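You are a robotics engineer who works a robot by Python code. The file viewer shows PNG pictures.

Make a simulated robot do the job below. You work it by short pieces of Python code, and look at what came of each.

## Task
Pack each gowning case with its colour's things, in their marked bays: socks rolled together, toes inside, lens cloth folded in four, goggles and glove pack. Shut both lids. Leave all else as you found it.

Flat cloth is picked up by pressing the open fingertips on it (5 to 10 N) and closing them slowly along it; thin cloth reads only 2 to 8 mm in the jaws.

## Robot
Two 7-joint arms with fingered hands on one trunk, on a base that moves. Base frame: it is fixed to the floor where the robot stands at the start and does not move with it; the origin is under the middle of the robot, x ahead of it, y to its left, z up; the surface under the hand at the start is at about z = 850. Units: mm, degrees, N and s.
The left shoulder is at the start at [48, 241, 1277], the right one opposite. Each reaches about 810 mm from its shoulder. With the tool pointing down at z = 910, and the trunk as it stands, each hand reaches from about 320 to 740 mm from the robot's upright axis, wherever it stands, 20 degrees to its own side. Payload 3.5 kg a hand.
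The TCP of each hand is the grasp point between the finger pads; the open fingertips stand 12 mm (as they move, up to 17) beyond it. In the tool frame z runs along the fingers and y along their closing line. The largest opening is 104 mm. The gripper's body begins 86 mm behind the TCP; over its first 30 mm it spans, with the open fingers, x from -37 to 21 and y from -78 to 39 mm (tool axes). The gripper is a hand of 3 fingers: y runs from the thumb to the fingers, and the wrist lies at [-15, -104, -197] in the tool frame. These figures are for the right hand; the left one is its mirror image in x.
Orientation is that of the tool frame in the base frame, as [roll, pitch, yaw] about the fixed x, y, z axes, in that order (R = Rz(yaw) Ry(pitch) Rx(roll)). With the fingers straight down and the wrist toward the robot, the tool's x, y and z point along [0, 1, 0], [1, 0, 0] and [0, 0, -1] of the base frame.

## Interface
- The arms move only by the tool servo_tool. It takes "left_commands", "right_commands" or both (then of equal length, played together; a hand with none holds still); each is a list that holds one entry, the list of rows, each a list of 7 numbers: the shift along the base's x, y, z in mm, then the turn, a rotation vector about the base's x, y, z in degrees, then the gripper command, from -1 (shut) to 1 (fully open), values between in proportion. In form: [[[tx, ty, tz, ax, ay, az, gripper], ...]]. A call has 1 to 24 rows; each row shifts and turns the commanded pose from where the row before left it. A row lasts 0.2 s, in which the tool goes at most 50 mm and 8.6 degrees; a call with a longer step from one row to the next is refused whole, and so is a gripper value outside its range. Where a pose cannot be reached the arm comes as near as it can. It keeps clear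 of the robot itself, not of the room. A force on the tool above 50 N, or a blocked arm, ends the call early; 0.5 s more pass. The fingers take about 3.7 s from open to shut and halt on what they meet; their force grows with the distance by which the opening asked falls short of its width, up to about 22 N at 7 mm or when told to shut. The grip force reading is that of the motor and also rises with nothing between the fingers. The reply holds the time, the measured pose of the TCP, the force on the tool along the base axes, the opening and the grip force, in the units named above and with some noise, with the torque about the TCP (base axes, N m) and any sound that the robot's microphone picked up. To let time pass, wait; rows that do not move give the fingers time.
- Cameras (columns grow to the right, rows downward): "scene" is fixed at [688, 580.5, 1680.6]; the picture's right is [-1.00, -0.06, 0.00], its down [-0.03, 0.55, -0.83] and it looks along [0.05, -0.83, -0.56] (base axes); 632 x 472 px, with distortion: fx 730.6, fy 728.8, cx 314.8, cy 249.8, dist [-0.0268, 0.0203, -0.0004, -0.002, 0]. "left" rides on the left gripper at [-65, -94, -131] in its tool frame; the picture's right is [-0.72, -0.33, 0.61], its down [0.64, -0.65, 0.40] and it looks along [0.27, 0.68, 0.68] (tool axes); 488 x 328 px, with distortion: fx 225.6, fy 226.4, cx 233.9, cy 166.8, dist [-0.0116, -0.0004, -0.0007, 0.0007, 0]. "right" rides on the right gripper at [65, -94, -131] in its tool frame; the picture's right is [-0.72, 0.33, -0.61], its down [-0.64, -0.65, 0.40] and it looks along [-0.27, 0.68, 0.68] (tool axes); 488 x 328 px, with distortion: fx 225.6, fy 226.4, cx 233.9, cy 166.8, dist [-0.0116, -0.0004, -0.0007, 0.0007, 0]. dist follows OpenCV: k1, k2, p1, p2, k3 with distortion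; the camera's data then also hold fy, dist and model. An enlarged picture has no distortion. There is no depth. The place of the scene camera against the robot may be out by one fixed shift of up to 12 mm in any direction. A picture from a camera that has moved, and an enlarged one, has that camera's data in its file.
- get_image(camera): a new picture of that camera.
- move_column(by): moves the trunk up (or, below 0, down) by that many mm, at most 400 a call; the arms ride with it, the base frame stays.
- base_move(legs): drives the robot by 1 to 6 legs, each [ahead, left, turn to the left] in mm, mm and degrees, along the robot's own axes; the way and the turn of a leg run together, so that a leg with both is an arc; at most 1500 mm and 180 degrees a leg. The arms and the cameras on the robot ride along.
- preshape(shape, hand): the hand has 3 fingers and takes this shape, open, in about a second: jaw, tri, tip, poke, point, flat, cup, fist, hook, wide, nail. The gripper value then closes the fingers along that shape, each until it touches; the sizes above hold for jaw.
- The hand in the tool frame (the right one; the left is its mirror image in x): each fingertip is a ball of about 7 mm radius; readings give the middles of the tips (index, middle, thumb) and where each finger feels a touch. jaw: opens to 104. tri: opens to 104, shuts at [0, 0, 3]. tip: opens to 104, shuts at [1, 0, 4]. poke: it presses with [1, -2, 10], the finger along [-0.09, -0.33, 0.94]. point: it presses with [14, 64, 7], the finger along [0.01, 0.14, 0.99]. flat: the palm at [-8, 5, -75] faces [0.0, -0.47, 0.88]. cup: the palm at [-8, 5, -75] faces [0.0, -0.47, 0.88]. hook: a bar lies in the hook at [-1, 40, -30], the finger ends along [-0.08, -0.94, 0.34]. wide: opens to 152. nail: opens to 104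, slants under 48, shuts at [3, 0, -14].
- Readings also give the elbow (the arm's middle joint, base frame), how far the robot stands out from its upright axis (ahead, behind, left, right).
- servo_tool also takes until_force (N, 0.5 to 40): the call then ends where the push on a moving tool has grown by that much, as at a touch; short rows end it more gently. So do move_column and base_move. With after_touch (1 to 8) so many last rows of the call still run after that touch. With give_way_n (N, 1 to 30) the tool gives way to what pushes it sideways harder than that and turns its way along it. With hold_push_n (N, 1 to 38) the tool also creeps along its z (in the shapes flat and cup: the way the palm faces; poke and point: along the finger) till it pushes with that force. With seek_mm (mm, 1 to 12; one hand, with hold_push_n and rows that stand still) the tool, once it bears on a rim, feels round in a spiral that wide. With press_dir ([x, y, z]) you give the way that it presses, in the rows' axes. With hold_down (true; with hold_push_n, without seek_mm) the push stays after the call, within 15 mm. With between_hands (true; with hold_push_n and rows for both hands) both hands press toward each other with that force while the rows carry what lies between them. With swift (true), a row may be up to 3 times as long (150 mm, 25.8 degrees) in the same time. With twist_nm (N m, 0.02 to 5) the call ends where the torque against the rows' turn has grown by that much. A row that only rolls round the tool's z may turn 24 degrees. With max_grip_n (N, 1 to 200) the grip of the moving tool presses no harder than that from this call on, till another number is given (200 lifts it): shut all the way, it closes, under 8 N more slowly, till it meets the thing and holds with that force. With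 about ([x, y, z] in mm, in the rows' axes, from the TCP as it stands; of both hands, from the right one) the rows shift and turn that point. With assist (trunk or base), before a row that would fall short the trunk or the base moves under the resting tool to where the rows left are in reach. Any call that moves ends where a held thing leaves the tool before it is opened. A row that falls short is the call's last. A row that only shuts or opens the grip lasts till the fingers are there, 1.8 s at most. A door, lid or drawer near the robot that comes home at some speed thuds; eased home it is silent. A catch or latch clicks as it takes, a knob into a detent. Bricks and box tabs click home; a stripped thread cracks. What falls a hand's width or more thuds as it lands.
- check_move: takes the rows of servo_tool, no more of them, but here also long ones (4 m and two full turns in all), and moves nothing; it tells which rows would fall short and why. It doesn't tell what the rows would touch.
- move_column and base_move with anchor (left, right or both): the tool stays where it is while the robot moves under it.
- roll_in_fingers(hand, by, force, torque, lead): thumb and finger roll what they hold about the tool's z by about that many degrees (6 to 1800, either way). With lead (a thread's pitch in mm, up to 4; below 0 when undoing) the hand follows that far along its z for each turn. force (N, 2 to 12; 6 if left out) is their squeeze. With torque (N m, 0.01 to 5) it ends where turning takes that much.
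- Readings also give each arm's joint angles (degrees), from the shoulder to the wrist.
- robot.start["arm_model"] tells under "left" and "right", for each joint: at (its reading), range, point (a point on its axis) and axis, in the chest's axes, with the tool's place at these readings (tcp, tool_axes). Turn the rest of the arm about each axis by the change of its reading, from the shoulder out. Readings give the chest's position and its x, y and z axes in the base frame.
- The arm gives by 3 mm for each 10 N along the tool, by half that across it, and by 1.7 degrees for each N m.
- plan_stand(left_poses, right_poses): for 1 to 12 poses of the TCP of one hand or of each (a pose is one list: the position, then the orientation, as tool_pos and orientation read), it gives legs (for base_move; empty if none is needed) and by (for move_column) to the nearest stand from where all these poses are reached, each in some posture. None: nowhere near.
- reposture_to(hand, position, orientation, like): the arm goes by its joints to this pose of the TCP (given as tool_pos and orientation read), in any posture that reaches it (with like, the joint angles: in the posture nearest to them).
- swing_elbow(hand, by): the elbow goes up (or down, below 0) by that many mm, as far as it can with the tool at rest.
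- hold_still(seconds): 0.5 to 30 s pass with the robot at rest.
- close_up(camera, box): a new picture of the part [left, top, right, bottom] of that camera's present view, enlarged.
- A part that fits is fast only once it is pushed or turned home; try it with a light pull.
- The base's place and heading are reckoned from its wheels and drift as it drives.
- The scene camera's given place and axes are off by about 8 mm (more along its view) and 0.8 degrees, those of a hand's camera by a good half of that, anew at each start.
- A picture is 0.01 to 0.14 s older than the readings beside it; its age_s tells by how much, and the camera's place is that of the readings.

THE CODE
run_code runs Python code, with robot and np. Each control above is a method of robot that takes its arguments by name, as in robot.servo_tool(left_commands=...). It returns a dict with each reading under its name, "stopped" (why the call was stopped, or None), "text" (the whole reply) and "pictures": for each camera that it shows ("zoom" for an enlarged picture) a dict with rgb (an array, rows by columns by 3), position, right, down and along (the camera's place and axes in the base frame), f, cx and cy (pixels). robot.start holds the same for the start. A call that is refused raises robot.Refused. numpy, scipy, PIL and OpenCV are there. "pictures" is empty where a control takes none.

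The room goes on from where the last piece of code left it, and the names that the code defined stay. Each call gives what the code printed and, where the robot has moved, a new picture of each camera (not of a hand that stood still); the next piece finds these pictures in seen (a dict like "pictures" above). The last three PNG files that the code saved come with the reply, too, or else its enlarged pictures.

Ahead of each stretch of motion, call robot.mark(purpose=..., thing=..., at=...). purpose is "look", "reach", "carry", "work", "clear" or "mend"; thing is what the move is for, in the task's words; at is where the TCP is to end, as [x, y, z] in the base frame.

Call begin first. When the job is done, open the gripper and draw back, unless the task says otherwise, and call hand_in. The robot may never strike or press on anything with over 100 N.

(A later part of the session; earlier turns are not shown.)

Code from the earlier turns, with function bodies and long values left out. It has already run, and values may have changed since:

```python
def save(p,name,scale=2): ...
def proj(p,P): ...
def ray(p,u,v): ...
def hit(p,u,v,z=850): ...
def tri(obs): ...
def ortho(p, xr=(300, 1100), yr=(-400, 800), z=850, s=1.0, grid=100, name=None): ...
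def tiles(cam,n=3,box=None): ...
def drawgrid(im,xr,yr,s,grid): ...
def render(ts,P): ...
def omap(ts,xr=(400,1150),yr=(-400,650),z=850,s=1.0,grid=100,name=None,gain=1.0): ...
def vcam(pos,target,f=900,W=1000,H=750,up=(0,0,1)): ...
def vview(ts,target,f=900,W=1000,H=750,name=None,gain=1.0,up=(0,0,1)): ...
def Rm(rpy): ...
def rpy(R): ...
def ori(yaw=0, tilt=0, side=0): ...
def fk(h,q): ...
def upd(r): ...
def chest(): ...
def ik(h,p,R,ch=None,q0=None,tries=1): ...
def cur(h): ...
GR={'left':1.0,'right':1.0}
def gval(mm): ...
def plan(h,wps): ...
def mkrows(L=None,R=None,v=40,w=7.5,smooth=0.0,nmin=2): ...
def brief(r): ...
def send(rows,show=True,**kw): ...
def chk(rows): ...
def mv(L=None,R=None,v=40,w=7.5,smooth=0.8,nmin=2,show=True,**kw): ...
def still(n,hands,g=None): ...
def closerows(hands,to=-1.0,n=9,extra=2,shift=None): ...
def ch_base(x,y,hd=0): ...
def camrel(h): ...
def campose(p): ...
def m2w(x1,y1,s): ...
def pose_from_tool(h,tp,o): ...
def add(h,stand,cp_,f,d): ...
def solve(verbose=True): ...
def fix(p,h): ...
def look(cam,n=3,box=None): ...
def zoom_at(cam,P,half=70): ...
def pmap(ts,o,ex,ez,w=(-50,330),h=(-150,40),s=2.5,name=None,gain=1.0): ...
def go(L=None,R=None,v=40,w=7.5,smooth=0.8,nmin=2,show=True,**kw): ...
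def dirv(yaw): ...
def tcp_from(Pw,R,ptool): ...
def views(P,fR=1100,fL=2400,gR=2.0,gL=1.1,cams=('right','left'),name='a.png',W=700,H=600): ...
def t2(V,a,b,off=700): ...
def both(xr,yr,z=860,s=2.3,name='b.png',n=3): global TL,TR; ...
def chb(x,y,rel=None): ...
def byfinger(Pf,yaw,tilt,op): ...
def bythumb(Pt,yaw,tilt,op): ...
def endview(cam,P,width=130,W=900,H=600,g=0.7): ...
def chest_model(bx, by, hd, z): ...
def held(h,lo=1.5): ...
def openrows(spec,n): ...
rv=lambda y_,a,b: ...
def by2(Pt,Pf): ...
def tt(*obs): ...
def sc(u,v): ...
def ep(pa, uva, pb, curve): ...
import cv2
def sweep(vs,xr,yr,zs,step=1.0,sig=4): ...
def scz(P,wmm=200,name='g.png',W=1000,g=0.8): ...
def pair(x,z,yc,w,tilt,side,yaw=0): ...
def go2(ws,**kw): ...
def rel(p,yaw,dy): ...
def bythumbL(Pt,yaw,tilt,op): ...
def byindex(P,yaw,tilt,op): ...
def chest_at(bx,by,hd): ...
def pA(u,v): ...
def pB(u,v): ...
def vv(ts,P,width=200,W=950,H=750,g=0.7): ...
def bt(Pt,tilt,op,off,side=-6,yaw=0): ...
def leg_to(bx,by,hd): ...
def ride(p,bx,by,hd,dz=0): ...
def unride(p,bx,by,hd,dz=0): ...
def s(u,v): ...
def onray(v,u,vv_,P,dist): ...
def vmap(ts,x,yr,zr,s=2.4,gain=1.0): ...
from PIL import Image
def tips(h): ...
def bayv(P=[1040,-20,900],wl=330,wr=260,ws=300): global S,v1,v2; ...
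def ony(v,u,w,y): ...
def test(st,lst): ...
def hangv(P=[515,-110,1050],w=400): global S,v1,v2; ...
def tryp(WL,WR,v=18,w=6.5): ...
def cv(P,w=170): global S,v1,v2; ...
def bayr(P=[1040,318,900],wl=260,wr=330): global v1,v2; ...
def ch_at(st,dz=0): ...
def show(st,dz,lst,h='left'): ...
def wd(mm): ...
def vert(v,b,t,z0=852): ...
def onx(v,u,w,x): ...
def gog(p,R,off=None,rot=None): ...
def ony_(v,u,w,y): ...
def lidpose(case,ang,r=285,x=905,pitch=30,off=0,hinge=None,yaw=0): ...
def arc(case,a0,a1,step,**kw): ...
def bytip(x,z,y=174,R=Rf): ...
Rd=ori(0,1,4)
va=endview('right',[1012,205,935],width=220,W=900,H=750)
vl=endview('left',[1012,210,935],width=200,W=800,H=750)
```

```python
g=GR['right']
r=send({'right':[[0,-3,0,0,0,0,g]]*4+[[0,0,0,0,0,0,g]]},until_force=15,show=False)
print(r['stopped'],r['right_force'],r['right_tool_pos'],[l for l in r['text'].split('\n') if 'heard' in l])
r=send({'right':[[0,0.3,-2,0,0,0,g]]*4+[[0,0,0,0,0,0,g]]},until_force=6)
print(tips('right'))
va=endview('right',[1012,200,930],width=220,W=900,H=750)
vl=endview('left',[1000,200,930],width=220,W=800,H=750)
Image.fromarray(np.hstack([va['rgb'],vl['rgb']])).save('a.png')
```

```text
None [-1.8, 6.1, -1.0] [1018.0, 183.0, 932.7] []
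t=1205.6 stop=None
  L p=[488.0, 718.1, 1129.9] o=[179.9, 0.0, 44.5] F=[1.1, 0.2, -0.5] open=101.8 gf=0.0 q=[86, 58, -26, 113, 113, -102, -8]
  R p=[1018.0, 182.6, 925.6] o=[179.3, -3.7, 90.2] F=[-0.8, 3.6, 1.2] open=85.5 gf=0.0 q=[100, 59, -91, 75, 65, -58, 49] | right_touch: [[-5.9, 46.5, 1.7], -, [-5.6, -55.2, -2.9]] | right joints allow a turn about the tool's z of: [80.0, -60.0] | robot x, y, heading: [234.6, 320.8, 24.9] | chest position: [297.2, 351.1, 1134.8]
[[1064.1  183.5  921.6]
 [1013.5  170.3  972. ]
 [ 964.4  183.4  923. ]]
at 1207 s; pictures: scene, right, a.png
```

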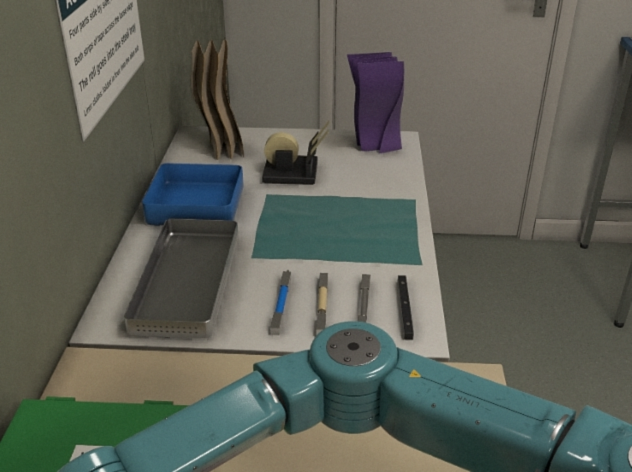

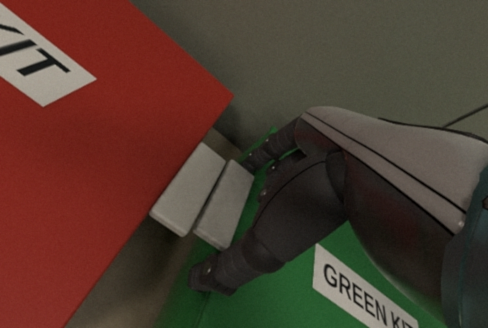

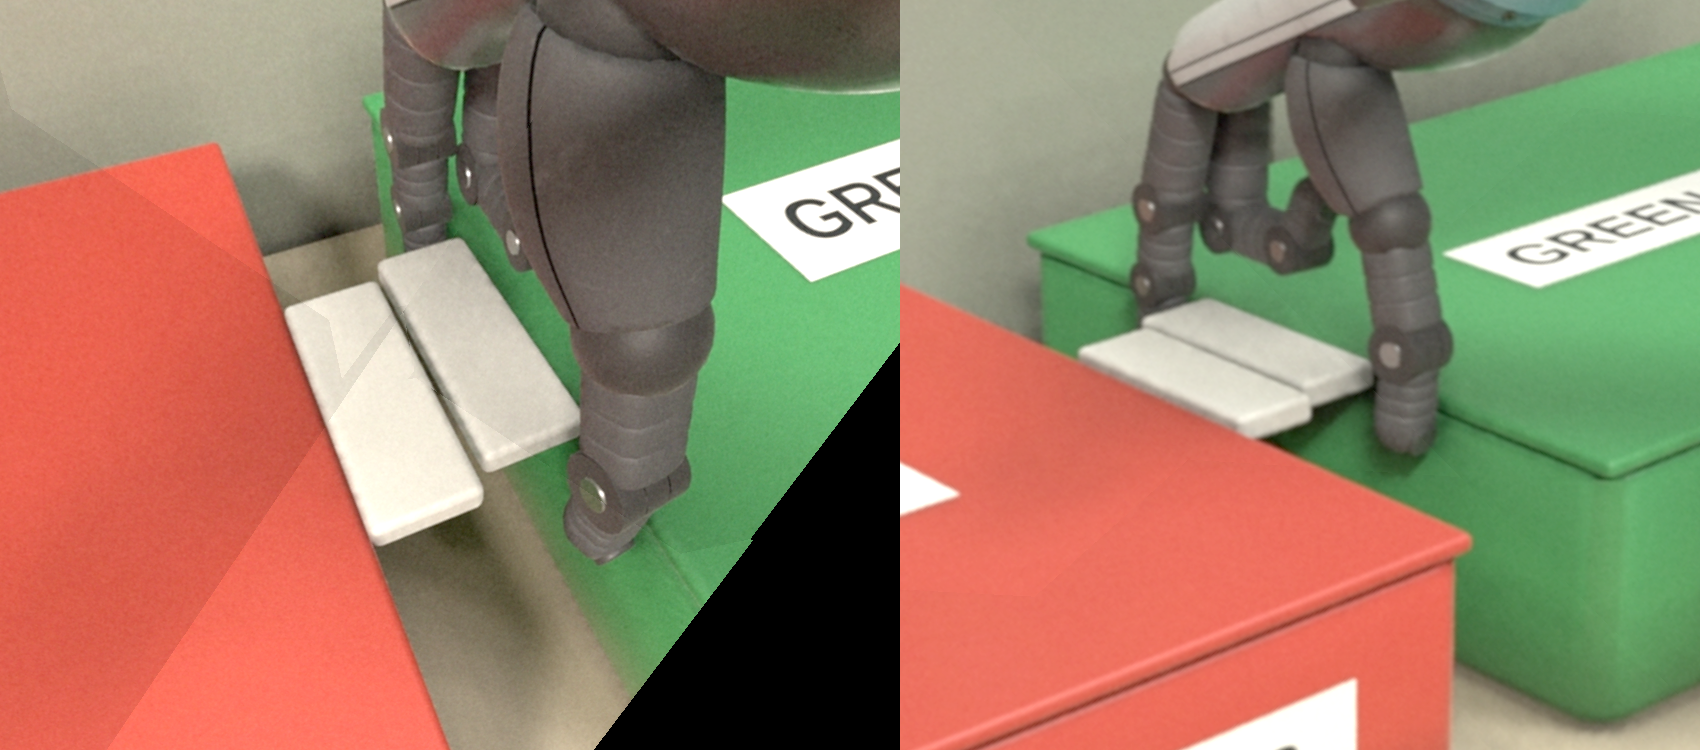

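```python
robot.mark(purpose='clear',thing='green lid',at=[740,150,1060])
r=go(R=[([1020.5,190,926],Rd,None),([1020.5,191,942],Rd,None)],v=6,smooth=0.3,show=False)
print(r['stopped'],r['right_force'],r['right_opening'])
r=go(R=[([1015,191,985],Rd,None),([900,175,1030],ori(8,12,2),None),([760,150,1050],ori(22,25,0),None)],v=32)
va=endview('right',[950,220,915],width=760,W=1500,H=700); Image.fromarray(va['rgb']).save('a.png')
vl=endview('left',[950,200,920],width=560,W=1300,H=800); Image.fromarray(vl['rgb']).save('b.png')
```

```text
None [-1.0, 0.2, -0.8] 98.2
Traceback (most recent call last):
  File "code442", line 4, in <module>
    r=go(R=[([1015,191,985],Rd,None),([900,175,1030],ori(8,12,2),None),([760,150,1050],ori(22,25,0),None)],v=32)
  File "code22", line 7, in go
    if 'every row is in reach' not in c['text']: raise Exception(c['text'])
                                                 ^^^^^^^^^^^^^^^^^^^^^^^^^^
Exception: right hand would fall short: row 10, 11 (row 10: joint 4 at its end (1 is at the shoulder); short by 19.0 mm and 2.0 degrees; the last pose is in reach with the trunk moved by -150.0 mm; with assist the robot looks for a place from which the rows are in reach)
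right fingertips at the last pose, as now bent (base frame): [[811.0, 170.0, 1073.0], [742.0, 133.0, 1091.0], [711.0, 130.0, 1023.0]]
at 1208 s; pictures: scene, right
```

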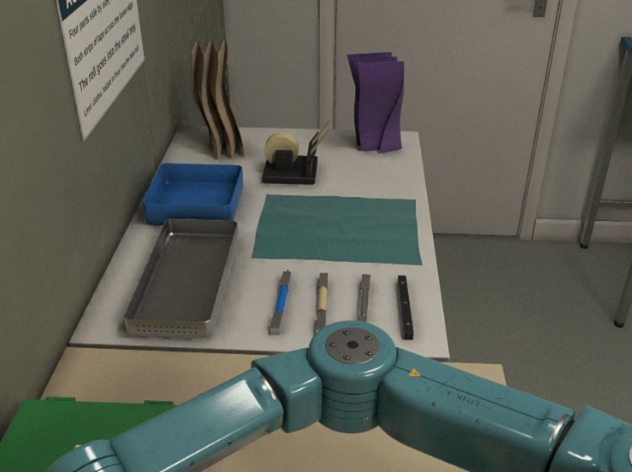

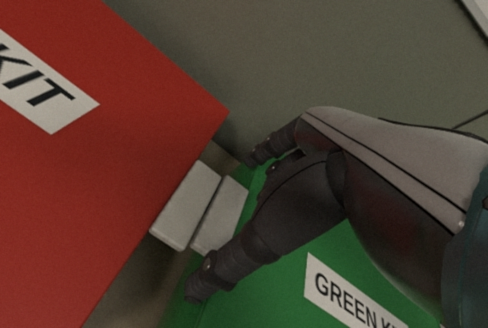

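```python
robot.mark(purpose='clear',thing='green lid',at=[770,130,1050])
W=[([1016,191,985],Rd,None),([905,170,1030],ori(6,4,2),None),([770,130,1050],ori(15,6,0),None)]
tryp(None,W,v=32)
r=go(R=W,v=32)
va=endview('right',[950,170,915],width=620,W=1400,H=800); Image.fromarray(va['rgb']).save('a.png')
vl=endview('left',[950,200,920],width=560,W=1300,H=800); Image.fromarray(vl['rgb']).save('b.png')
```

```text
11 every row is in reach
t=1210.7 stop=None
  L p=[487.9, 717.7, 1130.3] o=[179.9, -0.1, 44.5] F=[1.2, -0.1, -0.6] open=101.8 gf=0.1 q=[85, 58, -26, 113, 113, -102, -8]
  R p=[770.4, 129.8, 1049.8] o=[173.9, 0.1, 104.8] F=[-0.2, 0.2, 0.3] open=98.2 gf=0.0 q=[119, 99, -81, 137, 76, -81, 47] | right joints allow a turn about the tool's z of: [50.0, -210.0] | robot x, y, heading: [234.6, 320.8, 24.9] | chest position: [296.9, 350.6, 1135.5]
at 1211 s; pictures: scene, right, a.png, b.png
```

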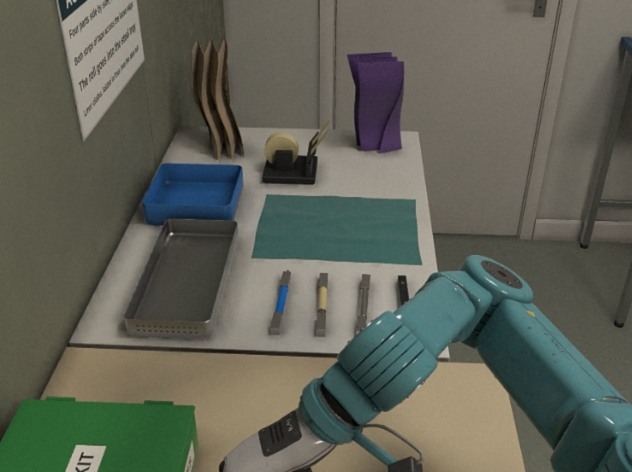

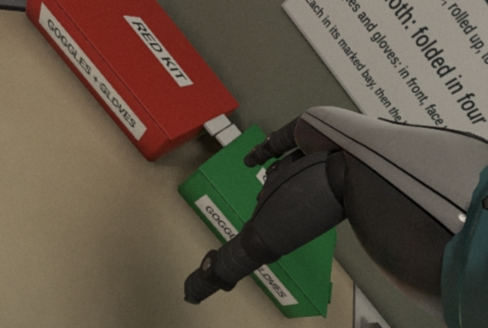

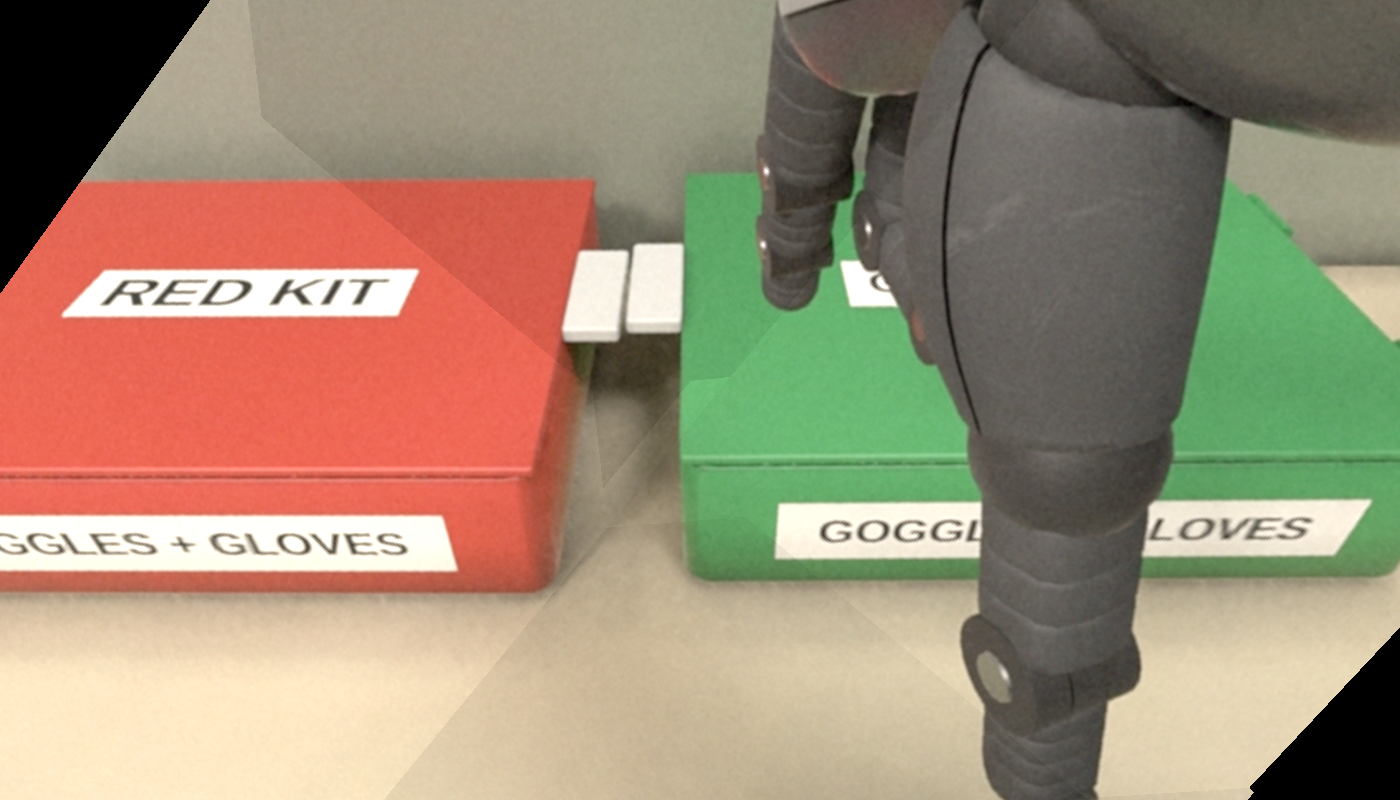

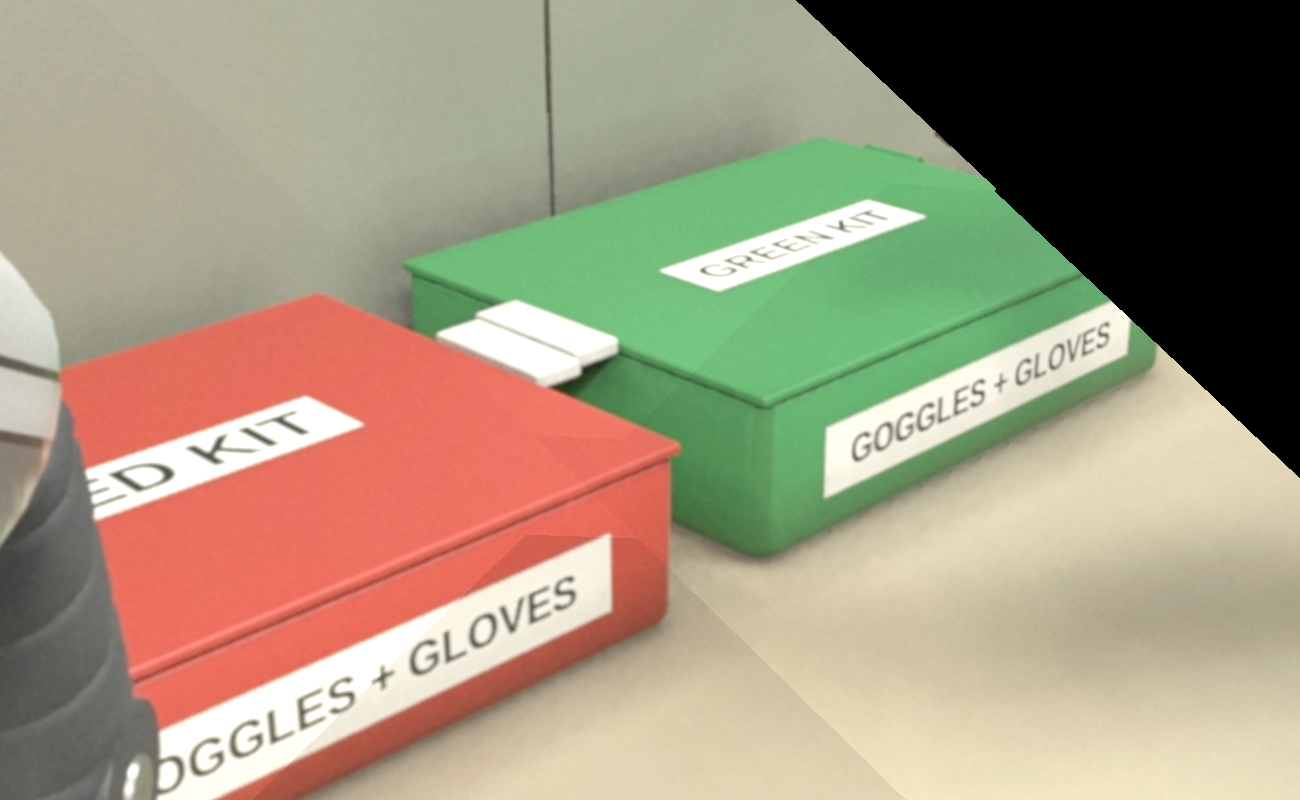

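```python
s0=robot.start['pictures']['scene']; s1=robot.get_image(camera='scene')['pictures']['scene']
Image.fromarray(np.hstack([cv2.resize(s0['rgb'],None,fx=1.5,fy=1.5,interpolation=cv2.INTER_CUBIC),cv2.resize(s1['rgb'],None,fx=1.5,fy=1.5,interpolation=cv2.INTER_CUBIC)])).save('a.png')
c0=cv2.resize(s0['rgb'][380:472,0:230],None,fx=5,fy=5,interpolation=cv2.INTER_CUBIC); c1=cv2.resize(s1['rgb'][380:472,0:230],None,fx=5,fy=5,interpolation=cv2.INTER_CUBIC)
Image.fromarray(np.vstack([c0,c1])).save('b.png')
print('green lid edge now',hit(va,683,455,930).round(1),hit(va,687,175,930).round(1),'red',hit(va,531,468,930).round(1),hit(va,594,181,930).round(1))
```

```text
green lid edge now [899.  175.8 930. ] [1140.   180.8  930. ] red [890.9 233.6 930. ] [1131.2  235.4  930. ]
at 1211 s; pictures: a.png, b.png
```

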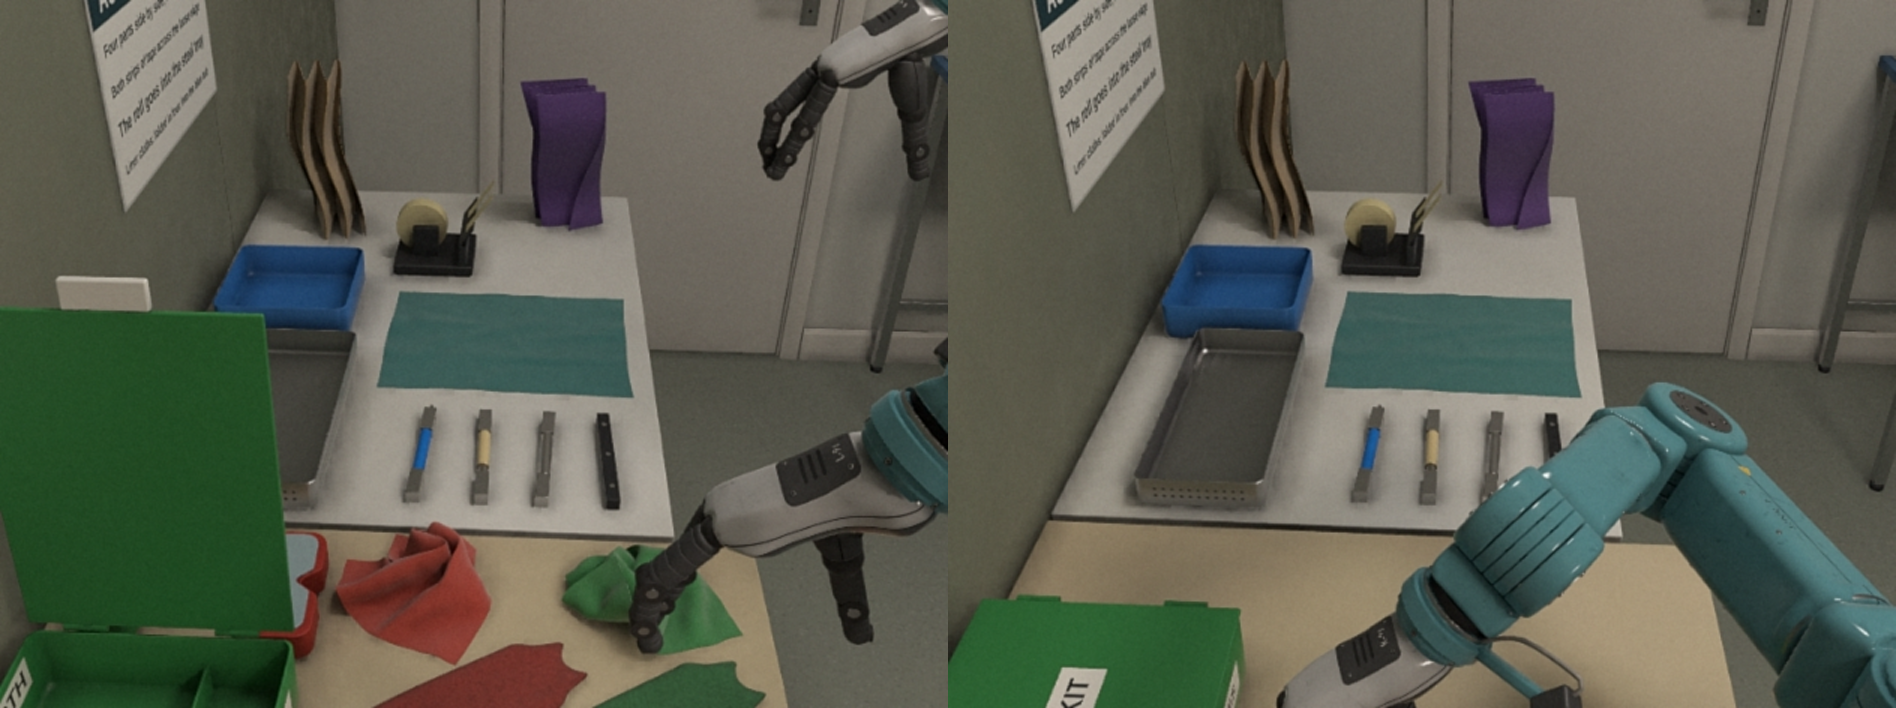

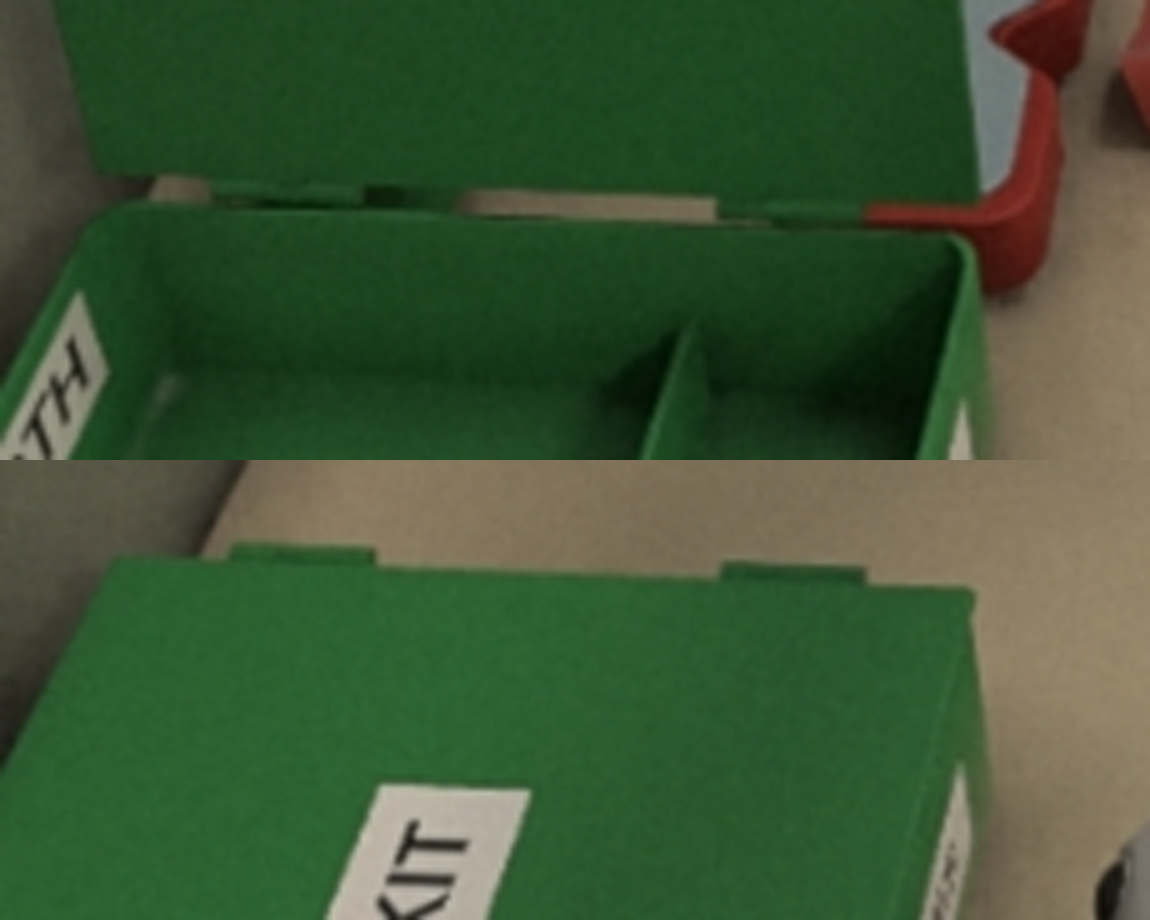

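Request:
hand_in()

```text
Handed in.
```

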